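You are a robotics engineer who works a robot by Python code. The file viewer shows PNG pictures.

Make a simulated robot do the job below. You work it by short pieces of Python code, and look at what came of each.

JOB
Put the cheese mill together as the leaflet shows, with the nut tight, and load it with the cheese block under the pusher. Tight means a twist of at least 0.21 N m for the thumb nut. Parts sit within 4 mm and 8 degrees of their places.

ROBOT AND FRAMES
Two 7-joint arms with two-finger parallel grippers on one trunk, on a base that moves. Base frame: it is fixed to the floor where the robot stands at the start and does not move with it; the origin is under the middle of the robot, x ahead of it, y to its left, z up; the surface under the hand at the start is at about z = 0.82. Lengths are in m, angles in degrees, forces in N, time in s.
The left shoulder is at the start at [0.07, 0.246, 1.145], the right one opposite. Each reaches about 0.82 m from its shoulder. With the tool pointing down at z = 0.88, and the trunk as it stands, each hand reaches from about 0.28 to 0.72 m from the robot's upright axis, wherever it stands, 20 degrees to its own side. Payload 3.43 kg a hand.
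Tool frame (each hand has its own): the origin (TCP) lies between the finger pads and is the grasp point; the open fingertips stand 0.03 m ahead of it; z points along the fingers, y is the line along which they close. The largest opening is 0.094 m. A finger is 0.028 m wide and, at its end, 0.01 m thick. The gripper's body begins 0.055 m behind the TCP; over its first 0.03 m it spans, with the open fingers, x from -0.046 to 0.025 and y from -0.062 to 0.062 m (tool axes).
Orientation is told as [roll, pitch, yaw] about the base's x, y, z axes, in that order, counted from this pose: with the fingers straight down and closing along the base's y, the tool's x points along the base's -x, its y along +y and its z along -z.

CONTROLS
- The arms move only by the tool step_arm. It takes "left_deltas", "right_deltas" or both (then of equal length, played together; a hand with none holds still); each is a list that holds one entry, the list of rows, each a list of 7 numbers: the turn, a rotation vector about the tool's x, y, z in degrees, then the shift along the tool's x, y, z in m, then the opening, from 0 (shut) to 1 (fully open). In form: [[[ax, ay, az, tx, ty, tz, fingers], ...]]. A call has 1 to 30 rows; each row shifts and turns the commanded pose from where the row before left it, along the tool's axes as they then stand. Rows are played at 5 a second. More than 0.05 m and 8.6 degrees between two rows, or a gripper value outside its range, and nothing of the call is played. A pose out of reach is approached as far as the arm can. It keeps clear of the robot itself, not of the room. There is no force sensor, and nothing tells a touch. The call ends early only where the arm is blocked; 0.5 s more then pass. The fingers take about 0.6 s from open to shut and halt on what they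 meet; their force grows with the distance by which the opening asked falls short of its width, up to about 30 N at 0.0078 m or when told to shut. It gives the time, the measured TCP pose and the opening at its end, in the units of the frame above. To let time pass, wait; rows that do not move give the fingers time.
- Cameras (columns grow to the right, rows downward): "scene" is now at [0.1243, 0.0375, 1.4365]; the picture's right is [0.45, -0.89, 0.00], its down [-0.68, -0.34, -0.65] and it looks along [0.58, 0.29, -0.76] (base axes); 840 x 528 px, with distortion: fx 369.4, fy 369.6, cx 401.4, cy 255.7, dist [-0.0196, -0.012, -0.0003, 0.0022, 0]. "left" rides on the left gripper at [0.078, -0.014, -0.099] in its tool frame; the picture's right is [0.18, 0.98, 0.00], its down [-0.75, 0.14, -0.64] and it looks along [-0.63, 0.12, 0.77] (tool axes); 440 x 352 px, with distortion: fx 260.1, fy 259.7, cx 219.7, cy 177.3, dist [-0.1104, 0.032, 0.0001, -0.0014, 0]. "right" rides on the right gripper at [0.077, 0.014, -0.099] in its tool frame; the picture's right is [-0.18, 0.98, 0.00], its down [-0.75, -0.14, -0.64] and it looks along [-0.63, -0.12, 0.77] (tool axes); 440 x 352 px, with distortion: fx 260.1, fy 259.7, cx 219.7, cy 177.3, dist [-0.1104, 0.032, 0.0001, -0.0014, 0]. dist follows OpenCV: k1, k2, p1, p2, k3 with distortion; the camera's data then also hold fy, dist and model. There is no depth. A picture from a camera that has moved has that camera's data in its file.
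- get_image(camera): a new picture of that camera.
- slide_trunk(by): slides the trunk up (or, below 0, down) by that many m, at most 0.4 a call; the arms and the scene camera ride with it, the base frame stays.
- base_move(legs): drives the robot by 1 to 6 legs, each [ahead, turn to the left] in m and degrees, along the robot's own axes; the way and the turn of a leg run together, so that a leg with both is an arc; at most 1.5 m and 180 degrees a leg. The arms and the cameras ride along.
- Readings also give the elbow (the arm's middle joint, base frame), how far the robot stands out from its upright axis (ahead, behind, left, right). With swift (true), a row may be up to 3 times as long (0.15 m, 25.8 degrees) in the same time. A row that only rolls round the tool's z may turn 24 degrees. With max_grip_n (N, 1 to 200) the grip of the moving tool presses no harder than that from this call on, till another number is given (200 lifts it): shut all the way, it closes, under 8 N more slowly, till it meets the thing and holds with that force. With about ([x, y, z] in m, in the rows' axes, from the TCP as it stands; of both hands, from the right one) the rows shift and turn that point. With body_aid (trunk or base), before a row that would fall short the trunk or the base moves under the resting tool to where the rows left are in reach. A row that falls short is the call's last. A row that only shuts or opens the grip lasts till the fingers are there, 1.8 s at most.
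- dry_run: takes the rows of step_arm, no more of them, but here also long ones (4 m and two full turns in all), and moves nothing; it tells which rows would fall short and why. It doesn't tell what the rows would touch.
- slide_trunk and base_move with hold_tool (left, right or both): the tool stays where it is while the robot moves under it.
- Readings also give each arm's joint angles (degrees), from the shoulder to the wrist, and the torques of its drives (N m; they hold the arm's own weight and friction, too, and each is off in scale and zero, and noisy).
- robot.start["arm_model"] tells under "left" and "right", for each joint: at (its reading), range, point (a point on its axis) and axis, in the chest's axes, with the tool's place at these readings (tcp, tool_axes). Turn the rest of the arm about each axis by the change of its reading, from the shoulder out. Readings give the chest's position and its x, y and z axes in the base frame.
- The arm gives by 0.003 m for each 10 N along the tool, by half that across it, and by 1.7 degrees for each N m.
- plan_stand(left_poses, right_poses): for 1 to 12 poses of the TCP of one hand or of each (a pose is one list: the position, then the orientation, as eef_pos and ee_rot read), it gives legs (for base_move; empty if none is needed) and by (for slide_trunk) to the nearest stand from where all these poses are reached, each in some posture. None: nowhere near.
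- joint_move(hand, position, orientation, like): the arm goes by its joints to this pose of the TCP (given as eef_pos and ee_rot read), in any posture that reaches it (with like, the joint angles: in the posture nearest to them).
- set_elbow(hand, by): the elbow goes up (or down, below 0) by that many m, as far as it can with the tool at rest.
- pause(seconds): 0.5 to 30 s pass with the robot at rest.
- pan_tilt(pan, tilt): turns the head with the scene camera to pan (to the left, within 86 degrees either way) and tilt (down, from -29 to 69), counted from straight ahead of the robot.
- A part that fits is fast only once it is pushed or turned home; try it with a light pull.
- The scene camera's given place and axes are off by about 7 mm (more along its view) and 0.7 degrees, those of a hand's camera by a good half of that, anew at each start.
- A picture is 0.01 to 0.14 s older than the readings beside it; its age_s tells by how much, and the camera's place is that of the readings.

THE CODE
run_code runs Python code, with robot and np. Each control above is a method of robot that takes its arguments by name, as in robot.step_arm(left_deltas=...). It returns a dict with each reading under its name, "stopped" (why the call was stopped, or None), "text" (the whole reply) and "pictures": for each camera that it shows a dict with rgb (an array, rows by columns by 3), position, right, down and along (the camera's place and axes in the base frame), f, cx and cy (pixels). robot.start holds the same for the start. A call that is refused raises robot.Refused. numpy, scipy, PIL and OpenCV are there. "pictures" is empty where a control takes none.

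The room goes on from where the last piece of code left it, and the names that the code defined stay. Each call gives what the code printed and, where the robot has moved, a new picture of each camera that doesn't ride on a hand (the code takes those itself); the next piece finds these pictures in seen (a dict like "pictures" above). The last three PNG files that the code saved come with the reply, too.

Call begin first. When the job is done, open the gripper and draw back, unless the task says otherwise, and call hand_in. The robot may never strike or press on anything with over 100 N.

Request:
begin()

```text
The code runs in /workdir/runs/start0.
clock: 0.0
left_eef_pos: [0.3588, 0.4506, 1.1473]
left_ee_rot: [-0.1, 0.0, 0.0]
left_finger_gap: 0.0942
left_joint angles: [169.6, -11.6, -44.9, 111.4, 40.4, -83.1, -25.8]
left_joint torques: [8.96, -3.0, -1.59, -6.78, -0.01, -0.01, 0.1]
left_elbow: [0.1432, 0.2096, 1.4239]
right_eef_pos: [0.4847, 0.0662, 1.1974]
right_ee_rot: [0.0, 0.1, 0.0]
right_finger_gap: 0.0942
right_joint angles: [119.6, -1.1, 91.1, 59.3, 67.0, 132.7, -164.6]
right_joint torques: [16.22, 4.5, 6.52, -4.8, -0.28, 0.18, 0.06]
right_elbow: [0.3219, -0.2101, 1.2884]
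trunk travel left (down, up): [-0.725, 0.115]
robot x, y, heading: [-0.0008, 0.002, 0.0]
stands out: [0.54, 0.272, 0.513, 0.309]
chest position: [-0.001, -0.0002, 1.1441]
chest axes: [[1.0, 0.0, -0.0001], [0.0, 1.0, -0.0001], [0.0001, 0.0001, 1.0]]
head pan, tilt: [26.7, 49.2]
at 0 s; pictures: scene
```

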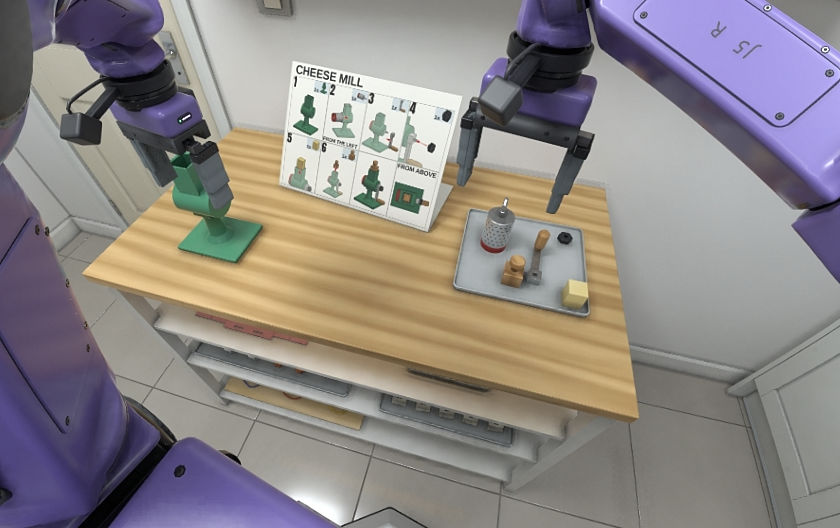

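```python
import numpy as np, cv2
from PIL import Image
print(robot.start.keys())
for k,v in robot.start.items():
    if k not in('pictures',): print(k, v)
p=robot.start['pictures']['scene']
print({k:v for k,v in p.items() if k!='rgb'})
im=Image.fromarray(p['rgb'])
im.crop((265,50,475,240)).resize((1260,1140),Image.LANCZOS).save('leaf.png')
im.crop((440,185,610,325)).resize((1190,980),Image.LANCZOS).save('tray.png')
```

```text
dict_keys(['stopped', 'text', 'clock', 'left_eef_pos', 'left_ee_rot', 'left_finger_gap', 'left_joint angles', 'left_joint torques', 'left_elbow', 'right_eef_pos', 'right_ee_rot', 'right_finger_gap', 'right_joint angles', 'right_joint torques', 'right_elbow', 'trunk travel left (down, up)', 'robot x, y, heading', 'stands out', 'chest position', 'chest axes', 'head pan, tilt', 'pictures', 'arm_model'])
stopped None
text clock: 0.0
left_eef_pos: [0.3588, 0.4506, 1.1473]
left_ee_rot: [-0.1, 0.0, 0.0]
left_finger_gap: 0.0942
left_joint angles: [169.6, -11.6, -44.9, 111.4, 40.4, -83.1, -25.8]
left_joint torques: [8.96, -3.0, -1.59, -6.78, -0.01, -0.01, 0.1]
left_elbow: [0.1432, 0.2096, 1.4239]
right_eef_pos: [0.4847, 0.0662, 1.1974]
right_ee_rot: [0.0, 0.1, 0.0]
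right_finger_gap: 0.0942
right_joint angles: [119.6, -1.1, 91.1, 59.3, 67.0, 132.7, -164.6]
right_joint torques: [16.22, 4.5, 6.52, -4.8, -0.28, 0.18, 0.06]
right_elbow: [0.3219, -0.2101, 1.2884]
trunk travel left (down, up): [-0.725, 0.115]
robot x, y, heading: [-0.0008, 0.002, 0.0]
stands out: [0.54, 0.272, 0.513, 0.309]
chest position: [-0.001, -0.0002, 1.1441]
chest axes: [[1.0, 0.0, -0.0001], [0.0, 1.0, -0.0001], [0.0001, 0.0001, 1.0]]
head pan, tilt: [26.7, 49.2]
clock 0.0
left_eef_pos [0.3588, 0.4506, 1.1473]
left_ee_rot [-0.1, 0.0, 0.0]
left_finger_gap 0.0942
left_joint angles [169.6, -11.6, -44.9, 111.4, 40.4, -83.1, -25.8]
left_joint torques [8.96, -3.0, -1.59, -6.78, -0.01, -0.01, 0.1]
left_elbow [0.1432, 0.2096, 1.4239]
right_eef_pos [0.4847, 0.0662, 1.1974]
right_ee_rot [0.0, 0.1, 0.0]
right_finger_gap 0.0942
right_joint angles [119.6, -1.1, 91.1, 59.3, 67.0, 132.7, -164.6]
right_joint torques [16.22, 4.5, 6.52, -4.8, -0.28, 0.18, 0.06]
right_elbow [0.3219, -0.2101, 1.2884]
trunk travel left (down, up) [-0.725, 0.115]
robot x, y, heading [-0.0008, 0.002, 0.0]
stands out [0.54, 0.272, 0.513, 0.309]
chest position [-0.001, -0.0002, 1.1441]
chest axes [[1.0, 0.0, -0.0001], [0.0, 1.0, -0.0001], [0.0001, 0.0001, 1.0]]
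head pan, tilt [26.7, 49.2]
arm_model {'left': {'at': [169.6, -11.61, -44.91, 111.39, 40.43, -83.07, -25.83], 'range': [[-66.0, 170.0], [-23.0, 147.0], [-147.0, 147.0], [2.0, 144.0], [-164.0, 164.0], [-164.0, 164.0], [-172.0, 172.0]], 'point': [[0.0699, 0.1769, 0.0001], [0.0699, 0.2461, 0.0001], [0.0852, 0.2286, 0.0838], [0.1424, 0.2083, 0.2794], [0.2202, 0.287, 0.2697], [0.3585, 0.4502, 0.1924], [0.3585, 0.4502, 0.1374]], 'axis': [[0.0, -1.0, -0.0001], [-0.9836, 0.0, 0.1804], [-0.1767, 0.2014, -0.9634], [-0.6687, 0.6937, 0.2676], [-0.608, -0.7173, 0.3402], [0.377, -0.7796, 0.5], [-0.0003, -0.0003, 1.0]], 'slides': [False, False, False, False, False, False, False], 'tcp': [0.3585, 0.4502, 0.0024], 'tool_axes': [[-1.0, 0.0001, -0.0003], [0.0001, 1.0, 0.0003], [0.0003, 0.0003, -1.0]]}, 'right': {'at': [119.56, -1.07, 91.12, 59.3, 67.04, 132.7, -164.65], 'range': [[-66.0, 170.0], [-23.0, 147.0], [-147.0, 147.0], [2.0, 144.0], [-164.0, 164.0], [-164.0, 164.0], [-172.0, 172.0]], 'point': [[0.0699, -0.1772, 0.0001], [0.0699, -0.2464, 0.0], [0.1454, -0.2448, 0.0429], [0.3209, -0.2114, 0.1431], [0.3886, -0.133, 0.1833], [0.4845, 0.0646, 0.2421], [0.4844, 0.0647, 0.1871]], 'axis': [[0.0, -1.0, -0.0001], [0.4935, 0.0001, -0.8698], [0.8696, 0.0187, 0.4934], [-0.493, -0.0197, 0.8698], [0.4216, 0.8691, 0.2587], [-0.2294, 0.8355, -0.4994], [-0.0007, 0.0008, -1.0]], 'slides': [False, False, False, False, False, False, False], 'tcp': [0.4843, 0.0648, 0.0521], 'tool_axes': [[-1.0, 0.0003, 0.0007], [0.0003, 1.0, 0.0008], [-0.0007, 0.0008, -1.0]]}}
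{'position': array([0.1243, 0.0375, 1.4365]), 'right': array([ 4.498e-01, -8.931e-01,  1.000e-04]), 'down': array([-0.6761, -0.3405, -0.6534]), 'along': array([ 0.5836,  0.2938, -0.757 ]), 'f': 369.4, 'cx': 401.4, 'cy': 255.7, 'fy': 369.6, 'dist': array([-0.0196, -0.012 , -0.0003,  0.0022,  0.    ]), 'model': 'radial', 'age_s': 0.048}
at 0 s; pictures: leaf.png, tray.png
```

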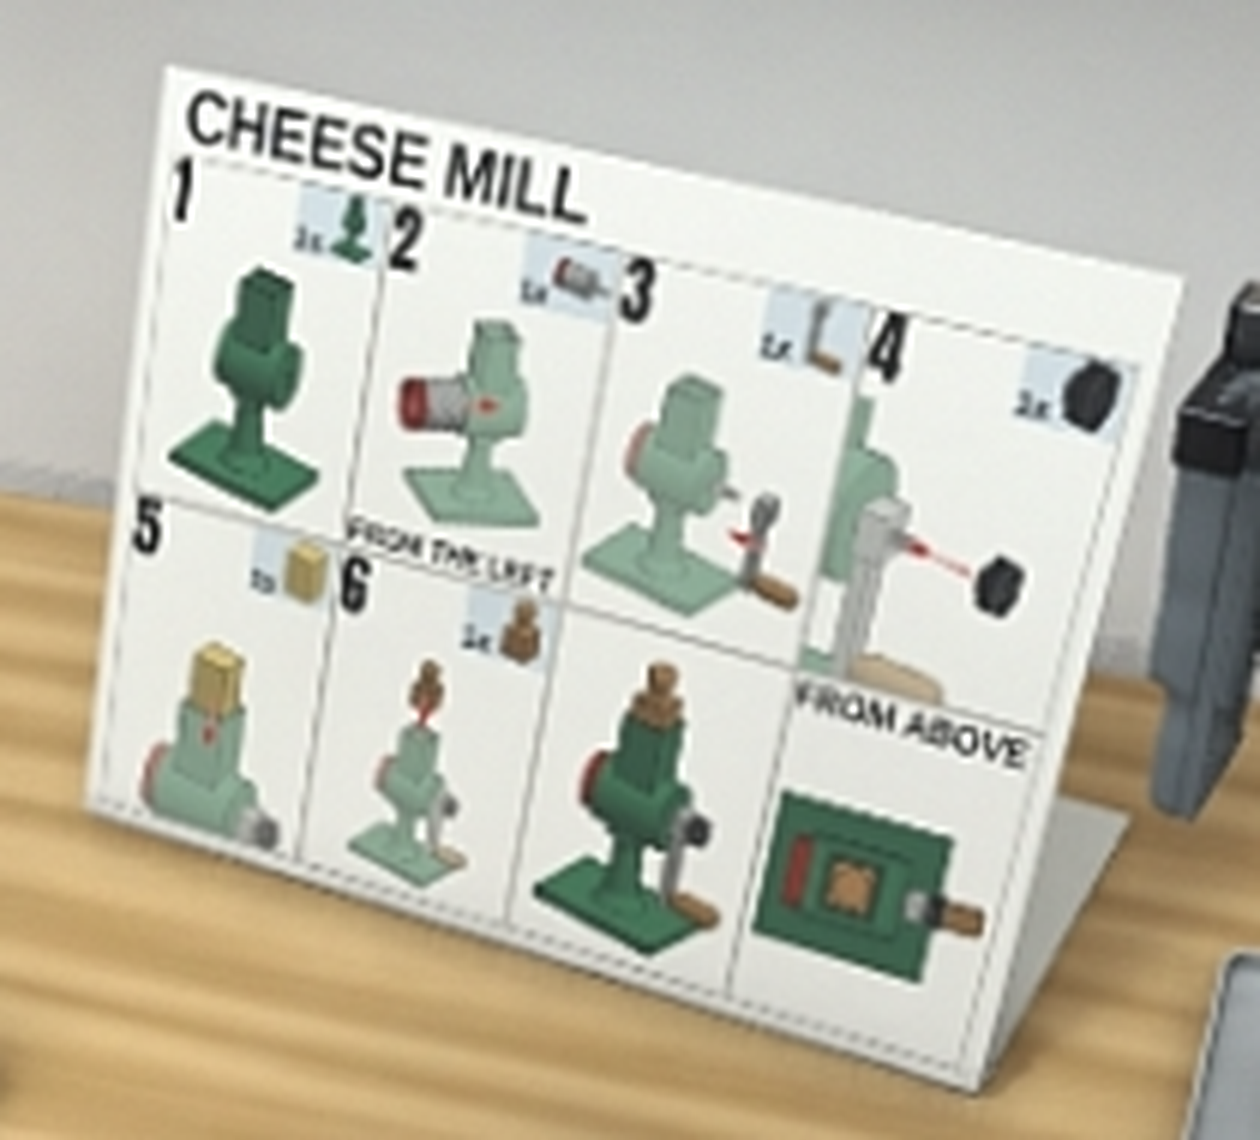

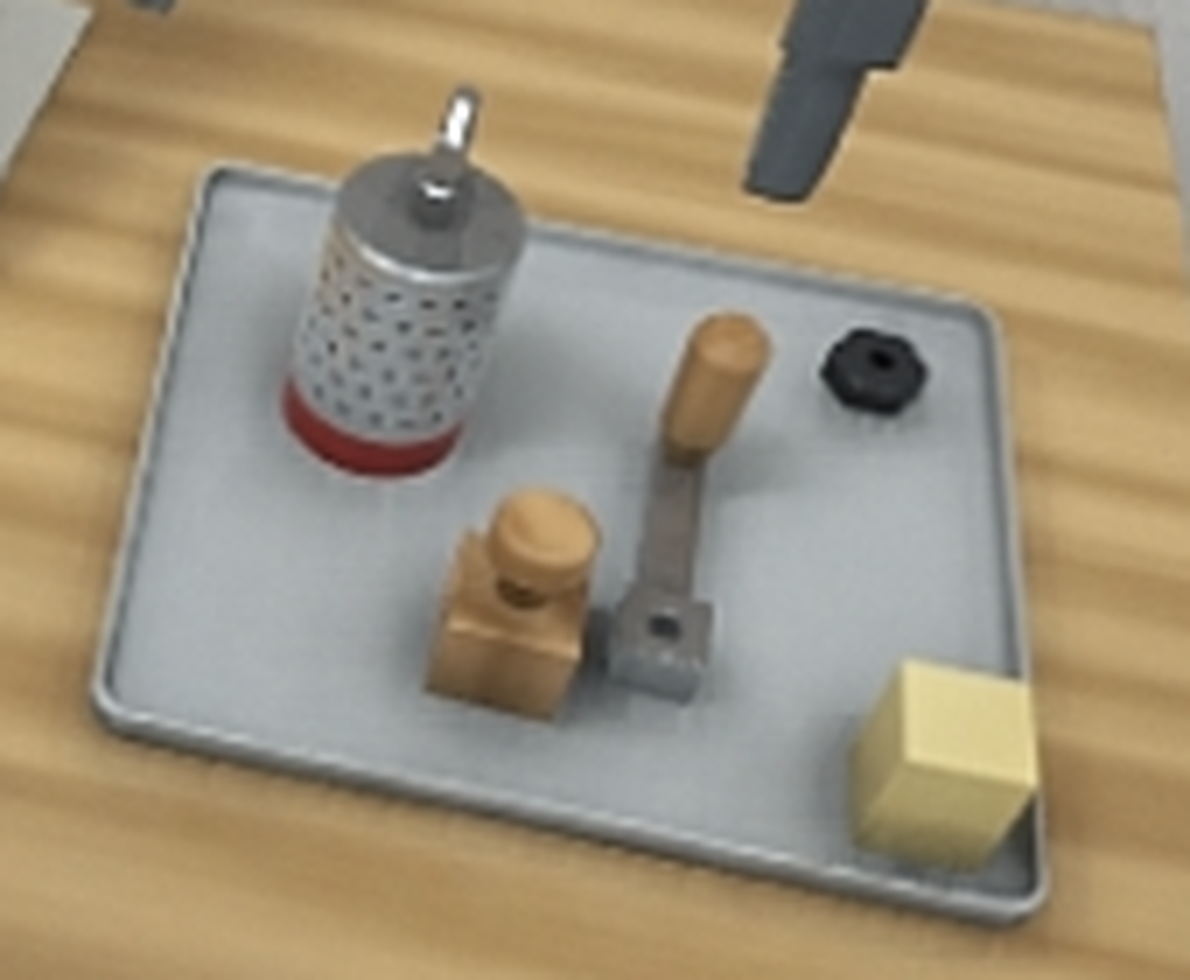

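```python
from scipy.spatial.transform import Rotation as Rot, Slerp
import time, json
R0=np.diag([-1.,1,-1])
def rpy2R(r): return Rot.from_euler('xyz',r,degrees=True).as_matrix()@R0
def R2rpy(R): return Rot.from_matrix(R@R0.T).as_euler('xyz',degrees=True)
S={'last':robot.start}
def upd(r):
    if 'left_eef_pos' in r: S['last']=r
    return r
def pose(h):
    r=S['last']; return np.array(r[h+'_eef_pos']), rpy2R(r[h+'_ee_rot'])
def Kof(p):
    return np.array([[p['f'],0,p['cx']],[0,p.get('fy',p['f']),p['cy']],[0,0,1.]]), np.array(p.get('dist',np.zeros(5)),float)
def Rc(p): 
    M=np.array([p['right'],p['down'],p['along']]).T
    u,_,vt=np.linalg.svd(M); return u@vt
def ray(p,uv):
    K,d=Kof(p)
    n=cv2.undistortPointsIter(np.array([[uv]],float),K,d,None,None,(3,100,1e-9))[0,0]
    v=Rc(p)@np.array([n[0],n[1],1]); return np.array(p['position']),v/np.linalg.norm(v)
def atz(p,uv,z):
    o,v=ray(p,uv); return o+v*(z-o[2])/v[2]
def atplane(p,uv,P,n):
    o,v=ray(p,uv); return o+v*((np.array(P)-o)@n)/(v@n)
def proj(p,X):
    K,d=Kof(p); X=np.atleast_2d(np.array(X,float))
    c=(X-p['position'])@Rc(p)
    return cv2.projectPoints(c,np.zeros(3),np.zeros(3),K,d)[0][:,0]
def tri(obs):
    A=np.zeros((3,3));b=np.zeros(3)
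    for p,uv in obs:
        o,v=ray(p,uv);M=np.eye(3)-np.outer(v,v);A+=M;b+=M@o
    X=np.linalg.solve(A,b)
    return X,[np.round(proj(p,X)[0]-uv,1).tolist() for p,uv in obs]
P={}
def grab(cam,name=None):
    r=robot.get_image(camera=cam); p=r['pictures'][cam]
    if name: P[name]=p
    return p
def crop(p,box=None,s=3,fn='a.png',grid=0,pts=None,gain=1):
    rgb=p['rgb']
    if gain!=1: rgb=(255*(rgb/255.)**(1/gain)).astype(np.uint8)
    if box is None: box=(0,0,rgb.shape[1],rgb.shape[0])
    x0,y0,x1,y1=[int(round(b)) for b in box]
    im=np.array(Image.fromarray(rgb).crop((x0,y0,x1,y1)).resize(((x1-x0)*s,(y1-y0)*s),Image.BICUBIC))
    f=lambda u,v:(int(round((u-x0+.5)*s-.5)),int(round((v-y0+.5)*s-.5)))
    if grid:
        for u in range((x0//grid+1)*grid,x1,grid):
            a=f(u,0)[0]; cv2.line(im,(a,0),(a,10),(255,0,0),1); cv2.putText(im,str(u),(a-12,24),0,.42,(255,0,0),1)
            for v in range((y0//grid+1)*grid,y1,grid): cv2.drawMarker(im,f(u,v),(0,0,255),0,5,1)
        for v in range((y0//grid+1)*grid,y1,grid):
            a=f(0,v)[1]; cv2.line(im,(0,a),(10,a),(255,0,0),1); cv2.putText(im,str(v),(12,a+4),0,.42,(255,0,0),1)
    if pts is not None:
        for uv in np.atleast_2d(pts):
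            if abs(uv).max()<5000: cv2.circle(im,f(*uv),1,(255,0,255),-1)
    if fn: Image.fromarray(im).save(fn)
    return im
r=robot.get_image(camera='left'); print(r.keys(), r['text'])
P['l0']=r['pictures']['left'];P['r0']=grab('right');P['s0']=robot.start['pictures']['scene']
crop(P['l0'],fn='l.png');crop(P['r0'],fn='r.png')
for n,uv in dict(c1=(83,275),c2=(638,420),c3=(607,187),c4=(232,128),b1=(178,247),b2=(237,263),b3=(263,227),t1=(454,286),t2=(589,316),t3=(581,228),t4=(470,209),drum=(494,244),nut=(565,239),hub=(534,277),push=(512,280),ch=(572,303),l1=(278,187),l2=(428,232)).items(): print(n,atz(P['s0'],uv,.82).round(3))
```

```text
dict_keys(['stopped', 'text', 'taken', 'pictures']) taken
c1 [0.239 0.869 0.82 ]
c2 [ 0.459 -0.22   0.82 ]
c3 [ 1.058 -0.1    0.82 ]
c4 [0.836 1.001 0.82 ]
b1 [0.394 0.743 0.82 ]
b2 [0.419 0.588 0.82 ]
b3 [0.532 0.611 0.82 ]
t1 [0.575 0.143 0.82 ]
t2 [ 0.625 -0.117  0.82 ]
t3 [ 0.868 -0.063  0.82 ]
t4 [0.812 0.194 0.82 ]
drum [0.725 0.105 0.82 ]
nut [ 0.814 -0.036  0.82 ]
hub [0.672 0.001 0.82 ]
push [0.644 0.041 0.82 ]
ch [ 0.641 -0.082  0.82 ]
l1 [0.667 0.676 0.82 ]
l2 [0.693 0.254 0.82 ]
at 0 s; pictures: l.png, r.png
```

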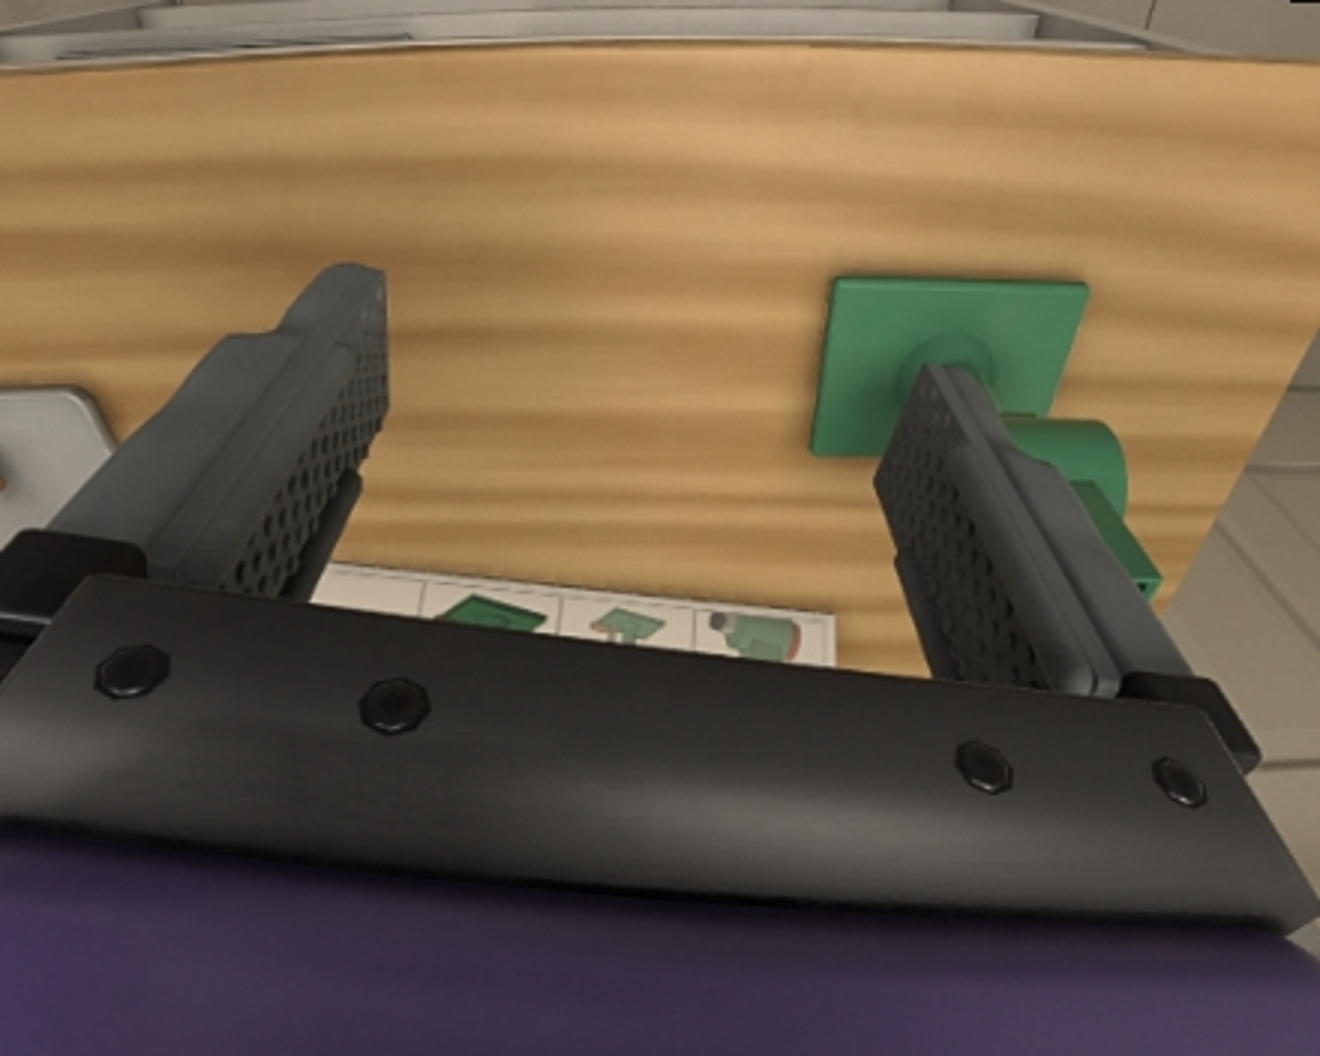

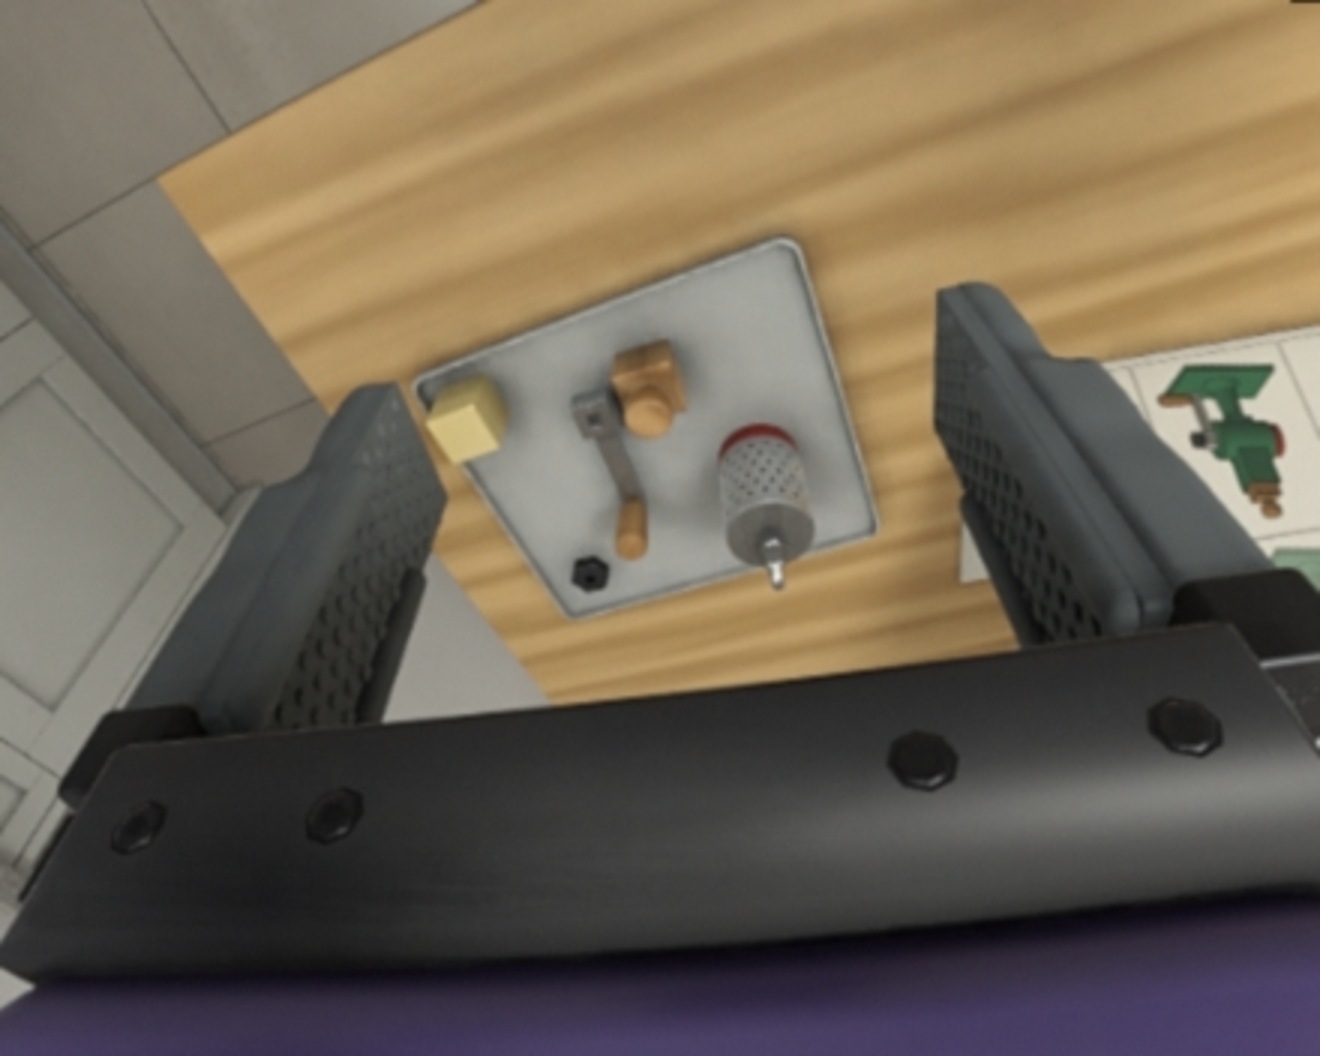

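```python
G={'left':1.0,'right':1.0}
def mkrows(p0,Ra,wps,g,st=0.03,sa=7.0,nmin=1):
    rows=[];p=np.array(p0,float);R=Ra.copy()
    for (p1,R1) in wps:
        p1=np.array(p1,float)
        w=Rot.from_matrix(R.T@R1).as_rotvec()
        n=int(max(nmin,np.ceil(np.linalg.norm(p1-p)/st-1e-9),np.ceil(np.degrees(np.linalg.norm(w))/sa-1e-9)))
        d=(p1-p)/n; dR=Rot.from_rotvec(w/n).as_matrix()
        for i in range(n):
            rows.append([*map(float,np.degrees(w/n)),*map(float,R.T@d),float(g)]); R=R@dR; p=p+d
    return rows
def show(h=None):
    r=S['last']
    for k in ([h] if h else ['left','right']):
        print(k,r[k+'_eef_pos'],r[k+'_ee_rot'],'gap',r[k+'_finger_gap'],'q',r[k+'_joint angles'],'tq',r[k+'_joint torques'],'el',r[k+'_elbow'])
def play(h,rows,**kw):
    for i in range(0,len(rows),30):
        r=upd(robot.step_arm(**{h+'_deltas':[rows[i:i+30]]},**kw))
        if r['stopped']: print('STOPPED',r['stopped']); return r
    return r
def move(h,p1=None,R1=None,g=None,st=0.03,sa=7.0,via=[],v=True,**kw):
    p,R=pose(h)
    if p1 is None:p1=p
    if R1 is None:R1=R
    if g is not None: G[h]=g
    r=play(h,mkrows(p,R,list(via)+[(p1,R1)],G[h],st,sa),**kw)
    p,R=pose(h)
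    if v: print(h,'err mm',((p-p1)*1000).round(1),'deg',np.degrees(Rot.from_matrix(R@R1.T).as_rotvec()).round(1),'gap',r[h+'_finger_gap'],'q',r[h+'_joint angles'])
    return r
def dry(h,wps):
    p,R=pose(h)
    rows=mkrows(p,R,wps,G[h],10,170)
    r=robot.dry_run(**{h+'_deltas':[rows]}); print(r['text']); return r
def Rzx(z,x):
    z=np.array(z,float);z/=np.linalg.norm(z);x=np.array(x,float);x=x-z*(x@z);x/=np.linalg.norm(x)
    return np.array([x,np.cross(z,x),z]).T
dry('left',[((0.30,0.45,1.15),rpy2R([0,0,45]))])
r=move('left',(0.33,0.43,1.15),rpy2R([0,0,40]))
print(r['text']); print(r['pictures'].keys())
crop(grab('left','l1'),fn='l.png')
```

```text
left hand would fall short: row 1 (row 1: the arm would meet the robot's body; short by 0.008 m and 6.0 degrees; another posture of the arm reaches the last pose; with body_aid the robot looks for a place from which the rows are in reach)
left err mm [ 4.2  2.9 -1.1] deg [ 0.1 -0.2 -5.4] gap 0.0942 q [169.1, -20.4, -49.4, 117.6, 47.4, -85.4, 3.2]
clock: 1.8
left_eef_pos: [0.3342, 0.4329, 1.1489]
left_ee_rot: [0.0, -0.2, 34.6]
left_finger_gap: 0.0942
left_joint angles: [169.1, -20.4, -49.4, 117.6, 47.4, -85.4, 3.2]
left_joint torques: [8.96, -2.33, -2.28, -6.35, 0.09, -0.07, 0.13]
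left_elbow: [0.14, 0.1672, 1.4149]
left hand out of reach, approached as far as the arm can: row 6 (row 6: the arm would meet the robot's body; short by 0.005 m and 5.0 degrees)
right_eef_pos: [0.4849, 0.0665, 1.1973]
right_ee_rot: [0.0, 0.1, 0.0]
right_finger_gap: 0.0942
right_joint angles: [119.6, -1.1, 91.1, 59.2, 67.0, 132.7, -164.7]
right_joint torques: [16.17, 4.75, 7.09, -4.74, -0.29, 0.18, 0.16]
right_elbow: [0.3219, -0.2101, 1.2884]
left joints allow a turn about the tool's z of: [170.0, 0.0]
trunk travel left (down, up): [-0.725, 0.115]
robot x, y, heading: [-0.0008, 0.002, 0.0]
stands out: [0.541, 0.272, 0.493, 0.309]
chest position: [-0.0009, -0.0001, 1.1441]
chest axes: [[1.0, 0.0, -0.0001], [0.0, 1.0, -0.0002], [0.0001, 0.0002, 1.0]]
head pan, tilt: [26.7, 49.2]
dict_keys([])
at 2 s; pictures: scene, l.png
```

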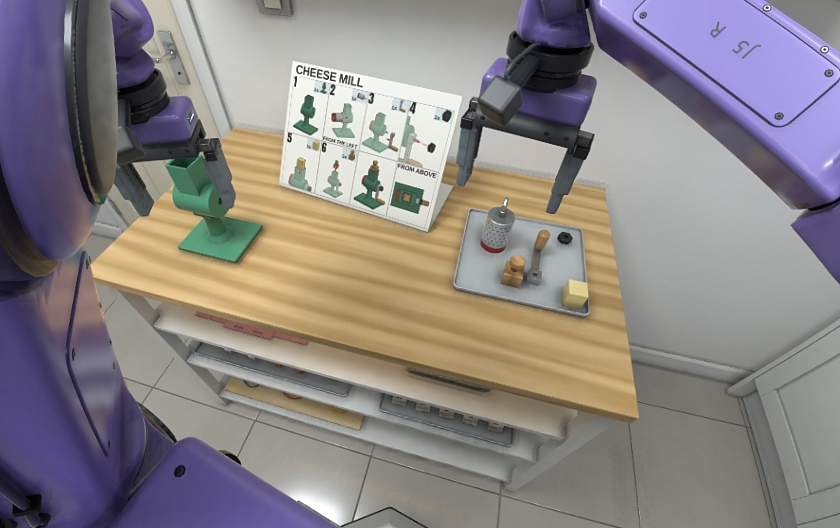

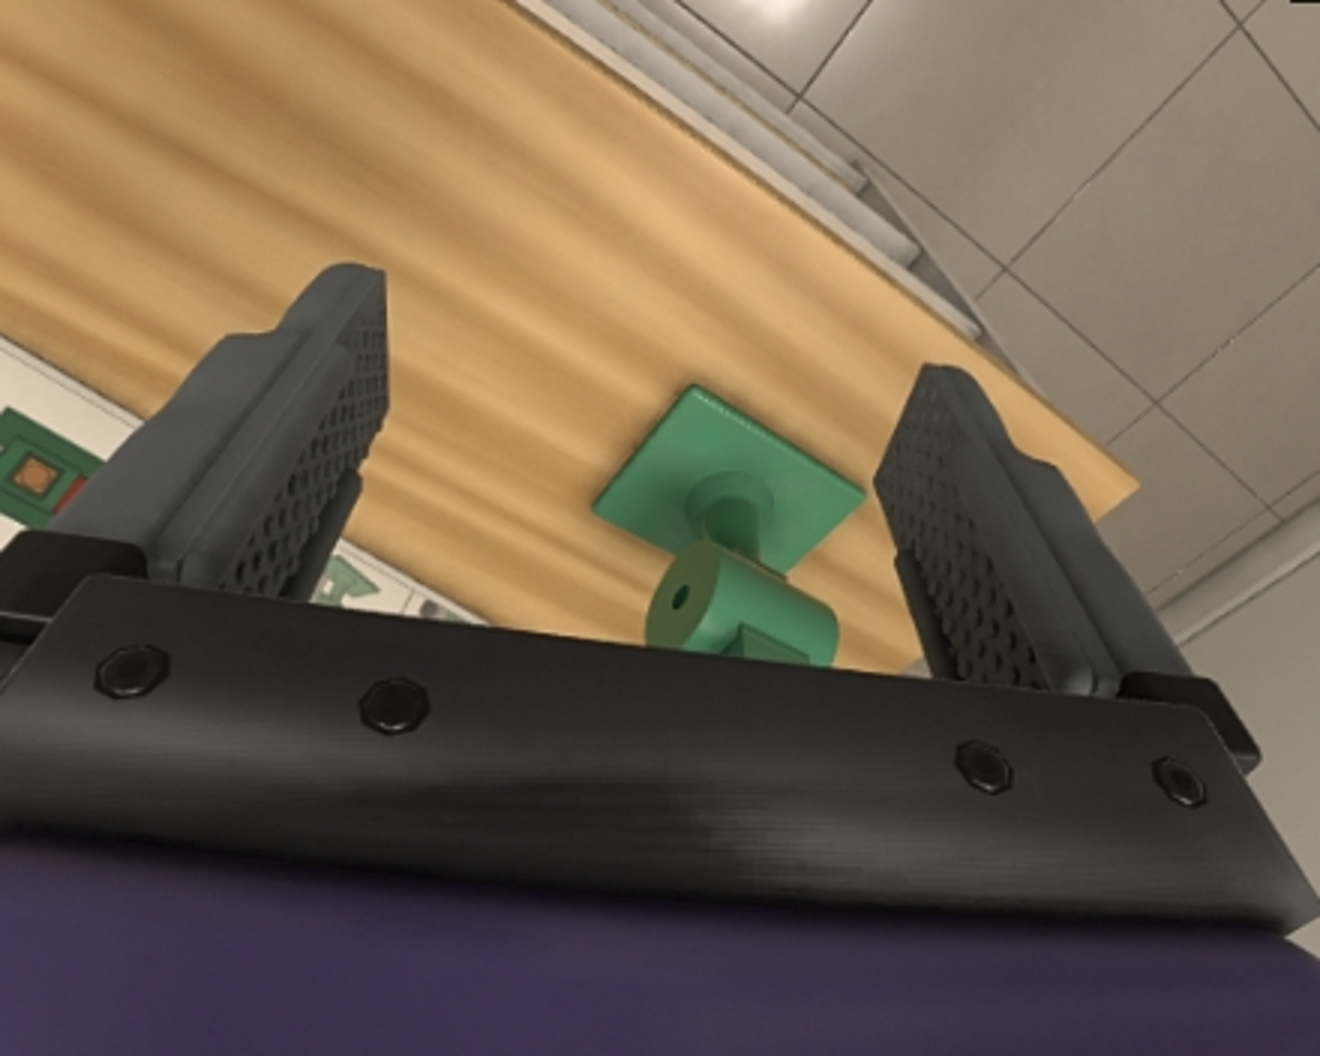

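```python
ims=[]
for i,(pa,ti) in enumerate([(0,69),(-60,55),(75,60)]):
    upd(robot.pan_tilt(pan=pa,tilt=ti)); p=grab('scene','h%d'%i); crop(p,s=1,fn='h%d.png'%i); print(p['position'])
upd(robot.pan_tilt(pan=5,tilt=42)); P['h3']=grab('scene');print(P['h3']['position'])
```

```text
[1.0910e-01 2.0000e-04 1.4121e+00]
[ 0.0886 -0.0663  1.4284]
[0.0684 0.0685 1.422 ]
[0.1394 0.0079 1.4472]
at 9 s; pictures: scene, h0.png, h1.png, h2.png
```

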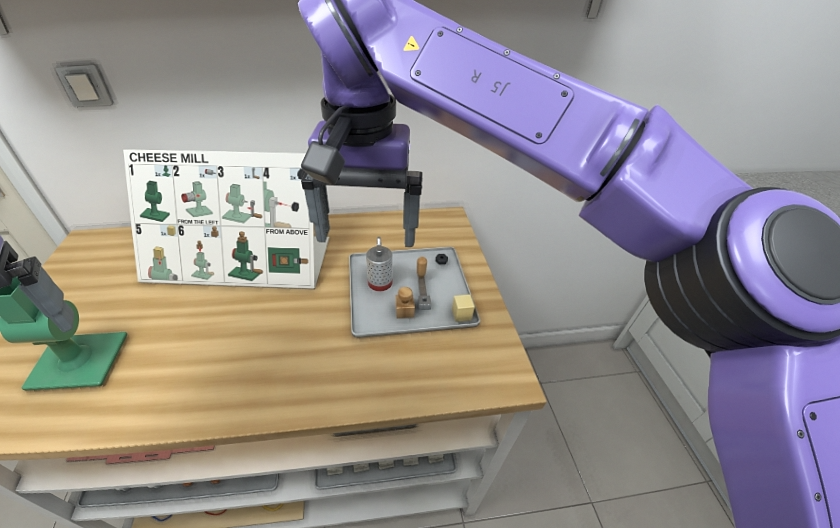

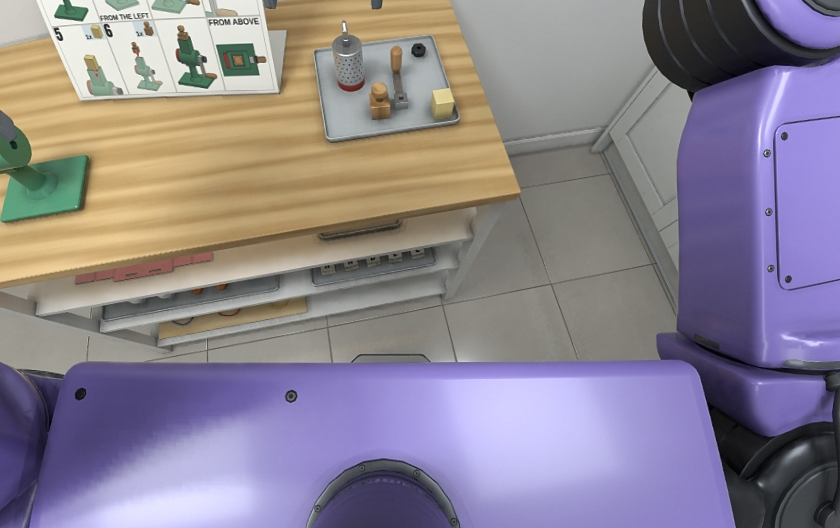

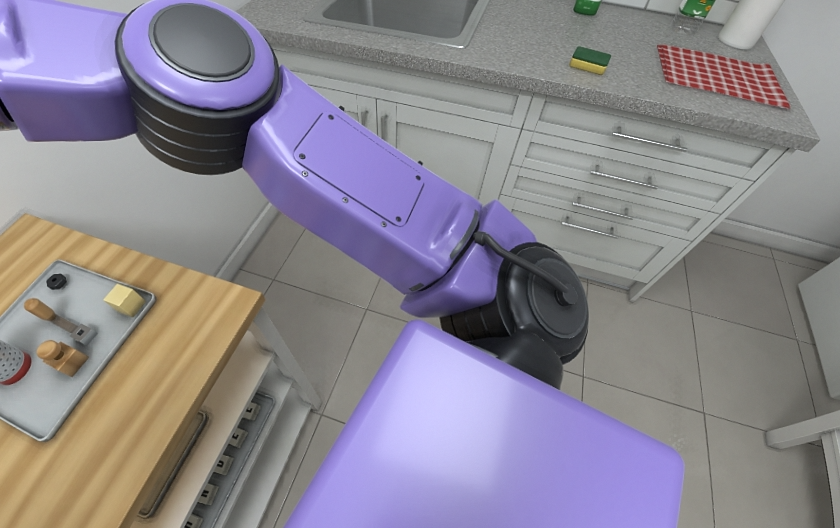

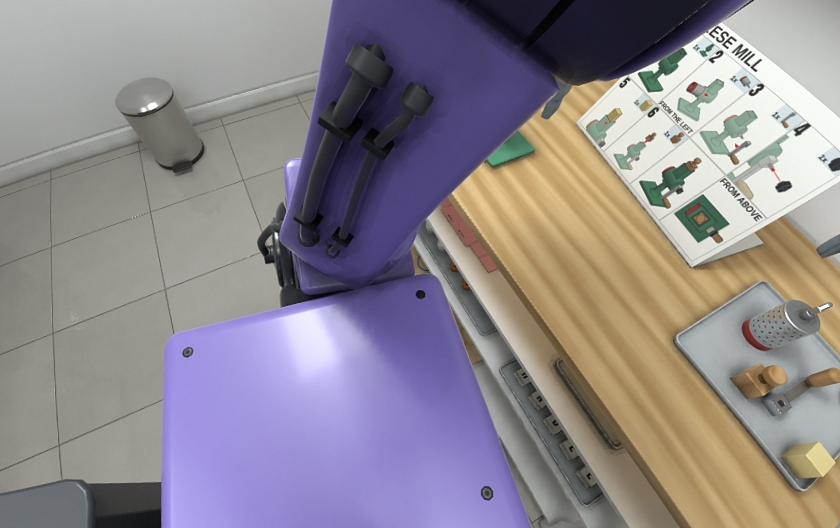

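```python
from scipy.optimize import least_squares
AM=robot.start['arm_model']
def chest():
    r=S['last']; return np.array(r['chest position']),np.array(r['chest axes']).T
def fk(h,q,ch=None,allp=False):
    m=AM[h]; R=np.eye(3); t=np.zeros(3); pts=[];axs=[]
    for i in range(7):
        a=np.array(m['axis'][i]);a=a/np.linalg.norm(a);pt=np.array(m['point'][i])
        pts.append(R@pt+t);axs.append(R@a)
        Ri=Rot.from_rotvec(a*np.radians(q[i]-m['at'][i])).as_matrix()
        t=t+R@(pt-Ri@pt);R=R@Ri
    c,C=ch if ch is not None else chest()
    p=c+C@(R@np.array(m['tcp'])+t); Rt=C@R@np.array(m['tool_axes']).T
    if allp: return p,Rt,np.array([c+C@x for x in pts]),np.array([C@a for a in axs])
    return p,Rt
def ik(h,p,R,q0,ch=None,marg=4,w=0.0):
    lo,hi=np.array(AM[h]['range']).T; lo=lo+marg;hi=hi-marg
    q=np.clip(np.array(q0,float),lo,hi)
    for it in range(80):
        pp,RR,pts,axs=fk(h,q,ch,True)
        e=np.r_[p-pp,0.2*Rot.from_matrix(R@RR.T).as_rotvec()]
        if np.linalg.norm(e)<2e-4: break
        J=np.r_[np.cross(axs,pp-pts).T,0.2*axs.T]
        for k in range(3):
            dq=J.T@np.linalg.solve(J@J.T+1e-4*np.eye(6),e)
            bad=((q<=lo)&(dq<0))|((q>=hi)&(dq>0))
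            if not bad.any():break
            J[:,bad]=0
        dq=np.degrees(dq);dq*=min(1,20/max(1e-9,abs(dq).max()))
        q=np.clip(q+dq,lo,hi)
    return q,np.linalg.norm(e)
def iks(h,p,R,ch=None,n=30,seed=0):
    rng=np.random.default_rng(seed);lo,hi=np.array(AM[h]['range']).T;out=[]
    for i in range(n):
        q,e=ik(h,np.array(p),R,rng.uniform(lo,hi),ch)
        if e<5e-4: out.append(q)
    return out
for h in ['left','right']:
    p,R,pts,axs=fk(h,S['last'][h+'_joint angles'],allp=True);print(p,R2rpy(R),pose(h)[0]);print(pts.round(3))
upd(robot.pan_tilt(pan=15,tilt=10)); P['h4']=grab('scene');crop(P['h4'],s=1,fn='h0.png')
upd(robot.pan_tilt(pan=20,tilt=45)); P['h5']=grab('scene')
```

```text
[0.3323589  0.43203293 1.14852979] [ 0.11310389 -0.24774649 34.625957  ] [0.3342 0.4324 1.1491]
[[0.069 0.177 1.144]
 [0.069 0.246 1.144]
 [0.084 0.216 1.224]
 [0.141 0.166 1.415]
 [0.211 0.251 1.408]
 [0.332 0.431 1.339]
 [0.332 0.432 1.284]]
[0.48371168 0.06452578 1.19649443] [ 0.04038787 -0.02738291 -0.04828255] [0.4849 0.0663 1.1973]
[[ 0.069 -0.177  1.144]
 [ 0.069 -0.247  1.144]
 [ 0.144 -0.245  1.187]
 [ 0.32  -0.211  1.287]
 [ 0.388 -0.133  1.328]
 [ 0.484  0.064  1.386]
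 [ 0.484  0.064  1.331]]
at 12 s; pictures: scene, h0.png
```

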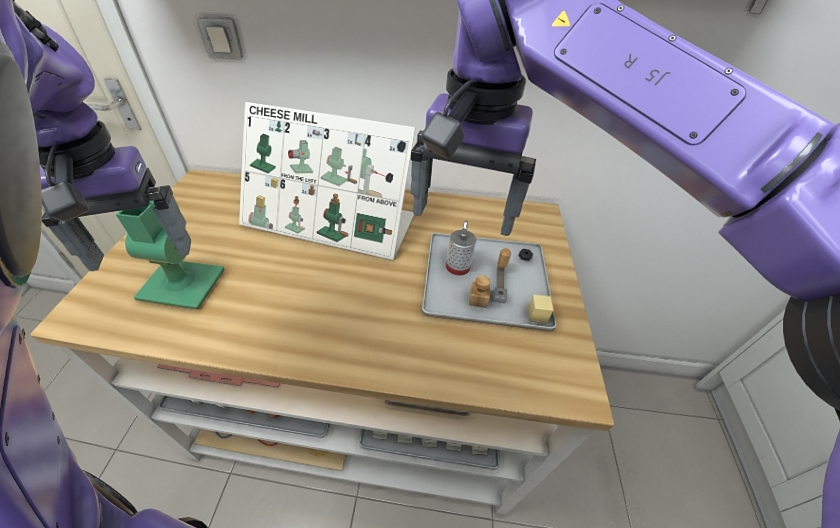

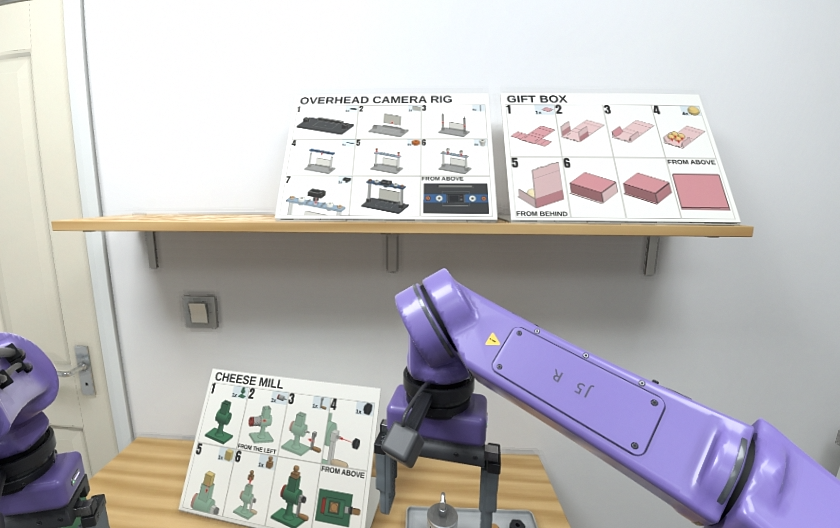

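```python
np.set_printoptions(suppress=True,linewidth=160)
TH=np.radians(11.4);U=np.array([np.cos(TH),np.sin(TH),0]);V=np.array([-np.sin(TH),np.cos(TH),0]);Z=np.array([0,0,1.])
def T(u,v,z): return u*U+v*V+z*Z
def toT(p): p=np.array(p);return np.array([p@U,p@V,p@Z]).T
def chat(u,v,hd=11.4,z=1.144): return T(u,v,z),Rot.from_euler('z',hd,degrees=True).as_matrix()
def lst(h,p,R,ch=None,n=25):
    o=iks(h,p,R,ch,n); o.sort(key=lambda q:(q[5]>0,q[1]))
    for q in o: print(q.round(0),'elbow',fk(h,q,ch,True)[2][3].round(2))
print('left at mill');lst('left',T(.585,.65,.96),Rzx(-V,Z),chat(.05,.55))
print('right at mill');lst('right',T(.585,.48,.96),Rzx(V,Z),chat(.05,.55))
print('base front',atz(P['h0'],(390,355),0.25),atz(P['h0'],(390,355),0.35))
```

```text
left at mill
[ 114.   -3.  -10.   85.  136. -123.   72.] elbow [0.23 0.85 1.23]
[ 114.   11.    4.   85.  112. -105.   64.] elbow [0.22 0.91 1.23]
[105.  36.  34.  85.  69. -79.  64.] elbow [0.17 1.01 1.18]
[ 33.  38. 143.  85. -22. -77. 116.] elbow [0.08 0.99 0.96]
[ 93.  45.  54.  85.  48. -70.  70.] elbow [0.14 1.03 1.14]
[ 114.   -1.   -8.   85. -130.  122.  167.] elbow [0.23 0.86 1.23]
[ 114.   -1.   -8.   85. -130.  122.  168.] elbow [0.23 0.86 1.23]
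[ 109.   30.   24.   85. -148.   85. -168.] elbow [0.18 0.98 1.2 ]
[ 109.   30.   24.   85. -148.   85. -168.] elbow [0.18 0.98 1.2 ]
[ 107.   33.   30.   85. -152.   82. -164.] elbow [0.17 1.   1.19]
[ 102.   39.   40.   85. -160.   76. -158.] elbow [0.16 1.02 1.17]
[ 102.   39.   40.   85. -160.   76. -157.] elbow [0.16 1.02 1.17]
[  64.   51.   96.   85.  158.   66. -127.] elbow [0.1  1.04 1.06]
[  66.   51.   93.   85.  159.   66. -128.] elbow [0.1  1.04 1.06]
right at mill
[ 114.   -6.   -8.   85.  138. -121.   71.] elbow [0.32 0.4  1.23]
[ 115.    3.    1.   85.  122. -109.   64.] elbow [0.33 0.36 1.24]
[104.  33.  36.  85.  70. -75.  61.] elbow [0.33 0.23 1.18]
[ 34.  34. 143.  85. -27. -74. 117.] elbow [0.24 0.21 0.95]
[ 91.  43.  58.  85.  46. -66.  69.] elbow [0.32 0.19 1.13]
[ 114.   -7.   -9.   85. -124.  122.  168.] elbow [0.32 0.41 1.23]
[ 114.   -7.   -9.   85. -124.  122.  168.] elbow [0.32 0.41 1.23]
[ 109.   27.   26.   85. -144.   82. -168.] elbow [0.33 0.26 1.2 ]
[ 108.   28.   28.   85. -146.   81. -167.] elbow [0.33 0.25 1.2 ]
[ 103.   34.   37.   85. -153.   74. -160.] elbow [0.33 0.23 1.18]
[  99.   38.   45.   85. -160.   70. -155.] elbow [0.33 0.21 1.16]
[  99.   38.   46.   85. -160.   70. -154.] elbow [0.33 0.21 1.16]
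[  64.   47.   97.   85.  158.   62. -125.] elbow [0.29 0.17 1.05]
[  65.   48.   95.   85.  160.   61. -126.] elbow [0.29 0.17 1.05]
base front [0.23582223 0.0353704  0.25      ] [0.22491764 0.03234394 0.35      ]
at 12 s; pictures: none, as the robot has not moved
```

```python
move('left',(0.44,0.45,1.2),rpy2R([0,-20,0]))
r=upd(robot.set_elbow(hand='left',by=-0.15));print(r['text'])
CAMN={}
for h,(pp,rr,dd,aa) in dict(left=([.078,-.014,-.099],[.18,.98,0],[-.75,.14,-.64],[-.63,.12,.77]),right=([.077,.014,-.099],[-.18,.98,0],[-.75,-.14,-.64],[-.63,-.12,.77])).items():
    p=grab(h);tp,tR=pose(h); CAMN[h]=(tR.T@(p['position']-tp),tR.T@Rc(p));print(h,CAMN[h])
```

```text
left err mm [ 0.3  0.3 -1.7] deg [ 0.3  0.1 -0.1] gap 0.0942 q [169.7, -10.8, -44.3, 103.4, 52.3, -75.4, -31.2]
clock: 14.8
left_eef_pos: [0.4401, 0.4504, 1.1983]
left_ee_rot: [0.2, -20.0, -0.1]
left_finger_gap: 0.0942
left_joint angles: [162.2, -17.3, -52.8, 103.5, 65.8, -81.7, -36.5]
left_joint torques: [10.14, -3.14, -3.58, -6.77, 0.3, 0.17, 0.07]
left_elbow: [0.1704, 0.1825, 1.4094]
left hand out of reach, approached as far as the arm can: row 1
right_eef_pos: [0.4847, 0.0665, 1.1974]
right_ee_rot: [0.0, 0.0, 0.0]
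right_finger_gap: 0.0942
right_joint angles: [119.6, -1.1, 91.1, 59.2, 67.1, 132.7, -164.7]
right_joint torques: [16.46, 3.83, 6.7, -4.78, -0.26, 0.19, 0.14]
right_elbow: [0.3219, -0.2101, 1.2884]
trunk travel left (down, up): [-0.725, 0.115]
robot x, y, heading: [-0.0008, 0.002, 0.0]
stands out: [0.54, 0.272, 0.513, 0.309]
chest position: [-0.0012, -0.0, 1.1439]
chest axes: [[1.0, 0.0, 0.0001], [0.0, 1.0, -0.0003], [-0.0001, 0.0003, 1.0]]
head pan, tilt: [20.1, 45.1]
left (array([ 0.07938743, -0.01304606, -0.09821877]), array([[ 0.18248043, -0.75313184, -0.63205484],
       [ 0.98320945,  0.13995043,  0.11710274],
       [ 0.00026254, -0.64281125,  0.76602456]]))
right (array([ 0.0767,  0.0133, -0.0989]), array([[-0.18340935, -0.75454708, -0.630095  ],
       [ 0.98303661, -0.14066128, -0.11770059],
       [ 0.00018067, -0.64099384,  0.767546  ]]))
at 15 s; pictures: scene
```

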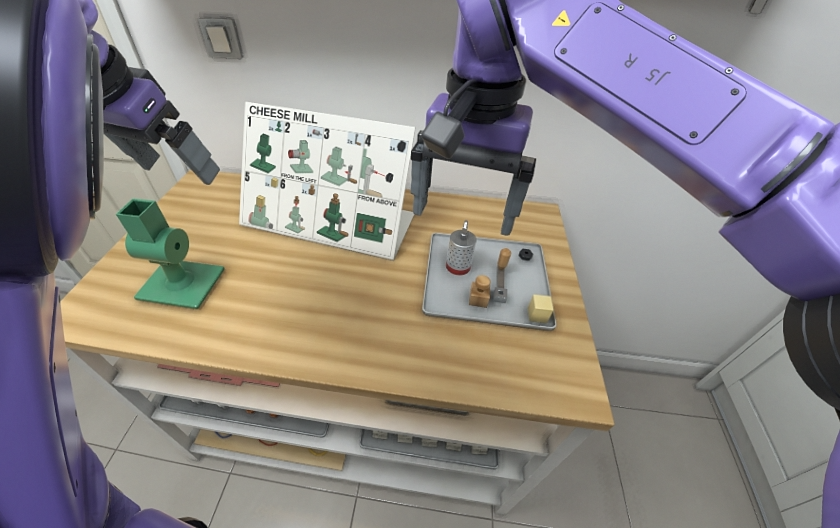

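```python
lst('left',*pose('left'),n=40)
print(); lst('right',*pose('right'),n=30)
print(P['l1'].keys())
```

```text
[159. -19. -56. 103.  70. -84. -38.] elbow [0.18 0.18 1.4 ]
[160. -19. -55. 103.  70. -84. -37.] elbow [0.18 0.18 1.4 ]
[160. -18. -55. 103.  69. -83. -37.] elbow [0.18 0.18 1.4 ]
[166. -14. -49. 103.  60. -79. -34.] elbow [0.16 0.2  1.42]
[  79.   81.  143.  103.  -30. -147.   80.] elbow [0.14 0.53 1.15]
[  79.   81.  143.  103.  -30. -147.   80.] elbow [0.14 0.53 1.15]
[  89.   82.  132.  103.  -32. -143.   76.] elbow [0.13 0.53 1.16]
[ 146.   84.   70.  103.  -35. -132.   68.] elbow [0.11 0.53 1.19]
[ 110.   84.  108.  103.  -33. -138.   72.] elbow [0.12 0.53 1.17]
[ -62.   96.  -80.  103.  -34. -137.   71.] elbow [0.12 0.53 1.18]
[ -62.   96.  -80.  103.  -34. -137.   71.] elbow [0.12 0.53 1.18]
[  -6.   99. -140.  103.  -35. -126.   63.] elbow [0.1  0.53 1.2 ]
[ 160.  -18.  -54.  103. -160.   83.   95.] elbow [0.18 0.18 1.4 ]
[ 161.  -18.  -54.  103. -160.   83.   95.] elbow [0.18 0.18 1.41]
[ 161.  -18.  -54.  103. -160.   83.   95.] elbow [0.18 0.18 1.41]
[ 80.  81. 141. 103.  31. 146. 141.] elbow [0.13 0.53 1.16]
[ 80.  81. 141. 103.  31. 146. 141.] elbow [0.13 0.53 1.16]
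[ 81.  81. 140. 103.  32. 146. 141.] elbow [0.13 0.53 1.16]
[165.  82.  50. 103.  53. 128. 153.] elbow [0.1  0.53 1.2 ]
[110.  84. 108. 103.  42. 138. 147.] elbow [0.12 0.53 1.17]

[ 138.   -7.   60.   58.    5. -113.   89.] elbow [ 0.27 -0.19  1.35]
[ 106.   -5.  114.   58.  -17. -160.  137.] elbow [ 0.34 -0.2   1.23]
[ 109.   -4.  108.   58.  -19. -151.  130.] elbow [ 0.34 -0.2   1.25]
[ 129.   -3.   77.   58.   -7. -122.  102.] elbow [ 0.3  -0.2   1.32]
[ 128.   -3.   77.   58.   -8. -123.  102.] elbow [ 0.3  -0.2   1.32]
[ 125.   -2.   83.   58.  -11. -127.  106.] elbow [ 0.31 -0.21  1.31]
[ 117.   -2.   96.   58.  -17. -138.  117.] elbow [ 0.33 -0.21  1.28]
[ 123.   -2.   86.   58.  -13. -129.  109.] elbow [ 0.31 -0.21  1.3 ]
[ 144.  -10.   50.   58.  123.  110. -168.] elbow [ 0.25 -0.17  1.36]
[ 116.   -2.   97.   58.   56.  139. -168.] elbow [ 0.33 -0.21  1.27]
[ 123.   -2.   85.   58.   76.  128. -164.] elbow [ 0.31 -0.21  1.3 ]
[ 122.   -2.   88.   58.   71.  131. -164.] elbow [ 0.32 -0.21  1.29]
[ 120.   -2.   90.   58.   68.  132. -165.] elbow [ 0.32 -0.21  1.29]
dict_keys(['position', 'right', 'down', 'along', 'f', 'cx', 'cy', 'fy', 'dist', 'model', 'age_s', 'rgb'])
at 15 s; pictures: none, as the robot has not moved
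```

```python
def lookpose(h,cam,tgt,xhint,pix=(220,135)):
    # tool pose such that camera at cam sees tgt at pix; xhint = desired direction of tool x (approx)
    tp,tR=CAMN[h]; d_t=tR@np.array([(pix[0]-220)/260,(pix[1]-177)/260,1]);d_t/=np.linalg.norm(d_t)
    d=np.array(tgt,float)-cam;d/=np.linalg.norm(d)
    A=Rzx(d_t,[1,0,0]);B=Rzx(d,xhint);R=B@A.T
    return np.array(cam)-R@tp,R
def snap(h,name):
    p=grab(h,name); p['tool']=pose(h); p['hand']=h; return p
LT=np.array([.73,.47,.96])
pl=[((.45,.45,1.2),LT,(0,0,-1)),((.45,.36,1.13),LT,(0,-.4,-1)),((.50,.48,1.13),LT+[0,.08,0],(0,.4,-1)),((.52,.38,1.10),LT+[0,-.08,0],(0,0,-1)),((.44,.42,1.02),LT,(0,0,-1)),((.44,.30,1.05),LT,(0,-1,-.6)),((.42,.48,1.18),LT,(0,1,-.6))]
wps=[lookpose('left',np.array(c),t,x) for c,t,x in pl]
for p,R in wps: print(p.round(3),R2rpy(R).round(0))
dry('left',wps[:5])
```

```text
[0.557 0.46  1.133] [ -6. -19.   4.]
[0.556 0.411 1.083] [-27. -27.  42.]
[0.61  0.507 1.072] [ 17. -20.  -8.]
[0.635 0.388 1.046] [ -6. -26.   3.]
[0.565 0.444 1.013] [ -6. -48.  10.]
[0.539 0.376 1.027] [-61. -24.  77.]
[0.528 0.461 1.116] [ 40.  -2. -52.]
every row is in reach
at 15 s; pictures: scene
```

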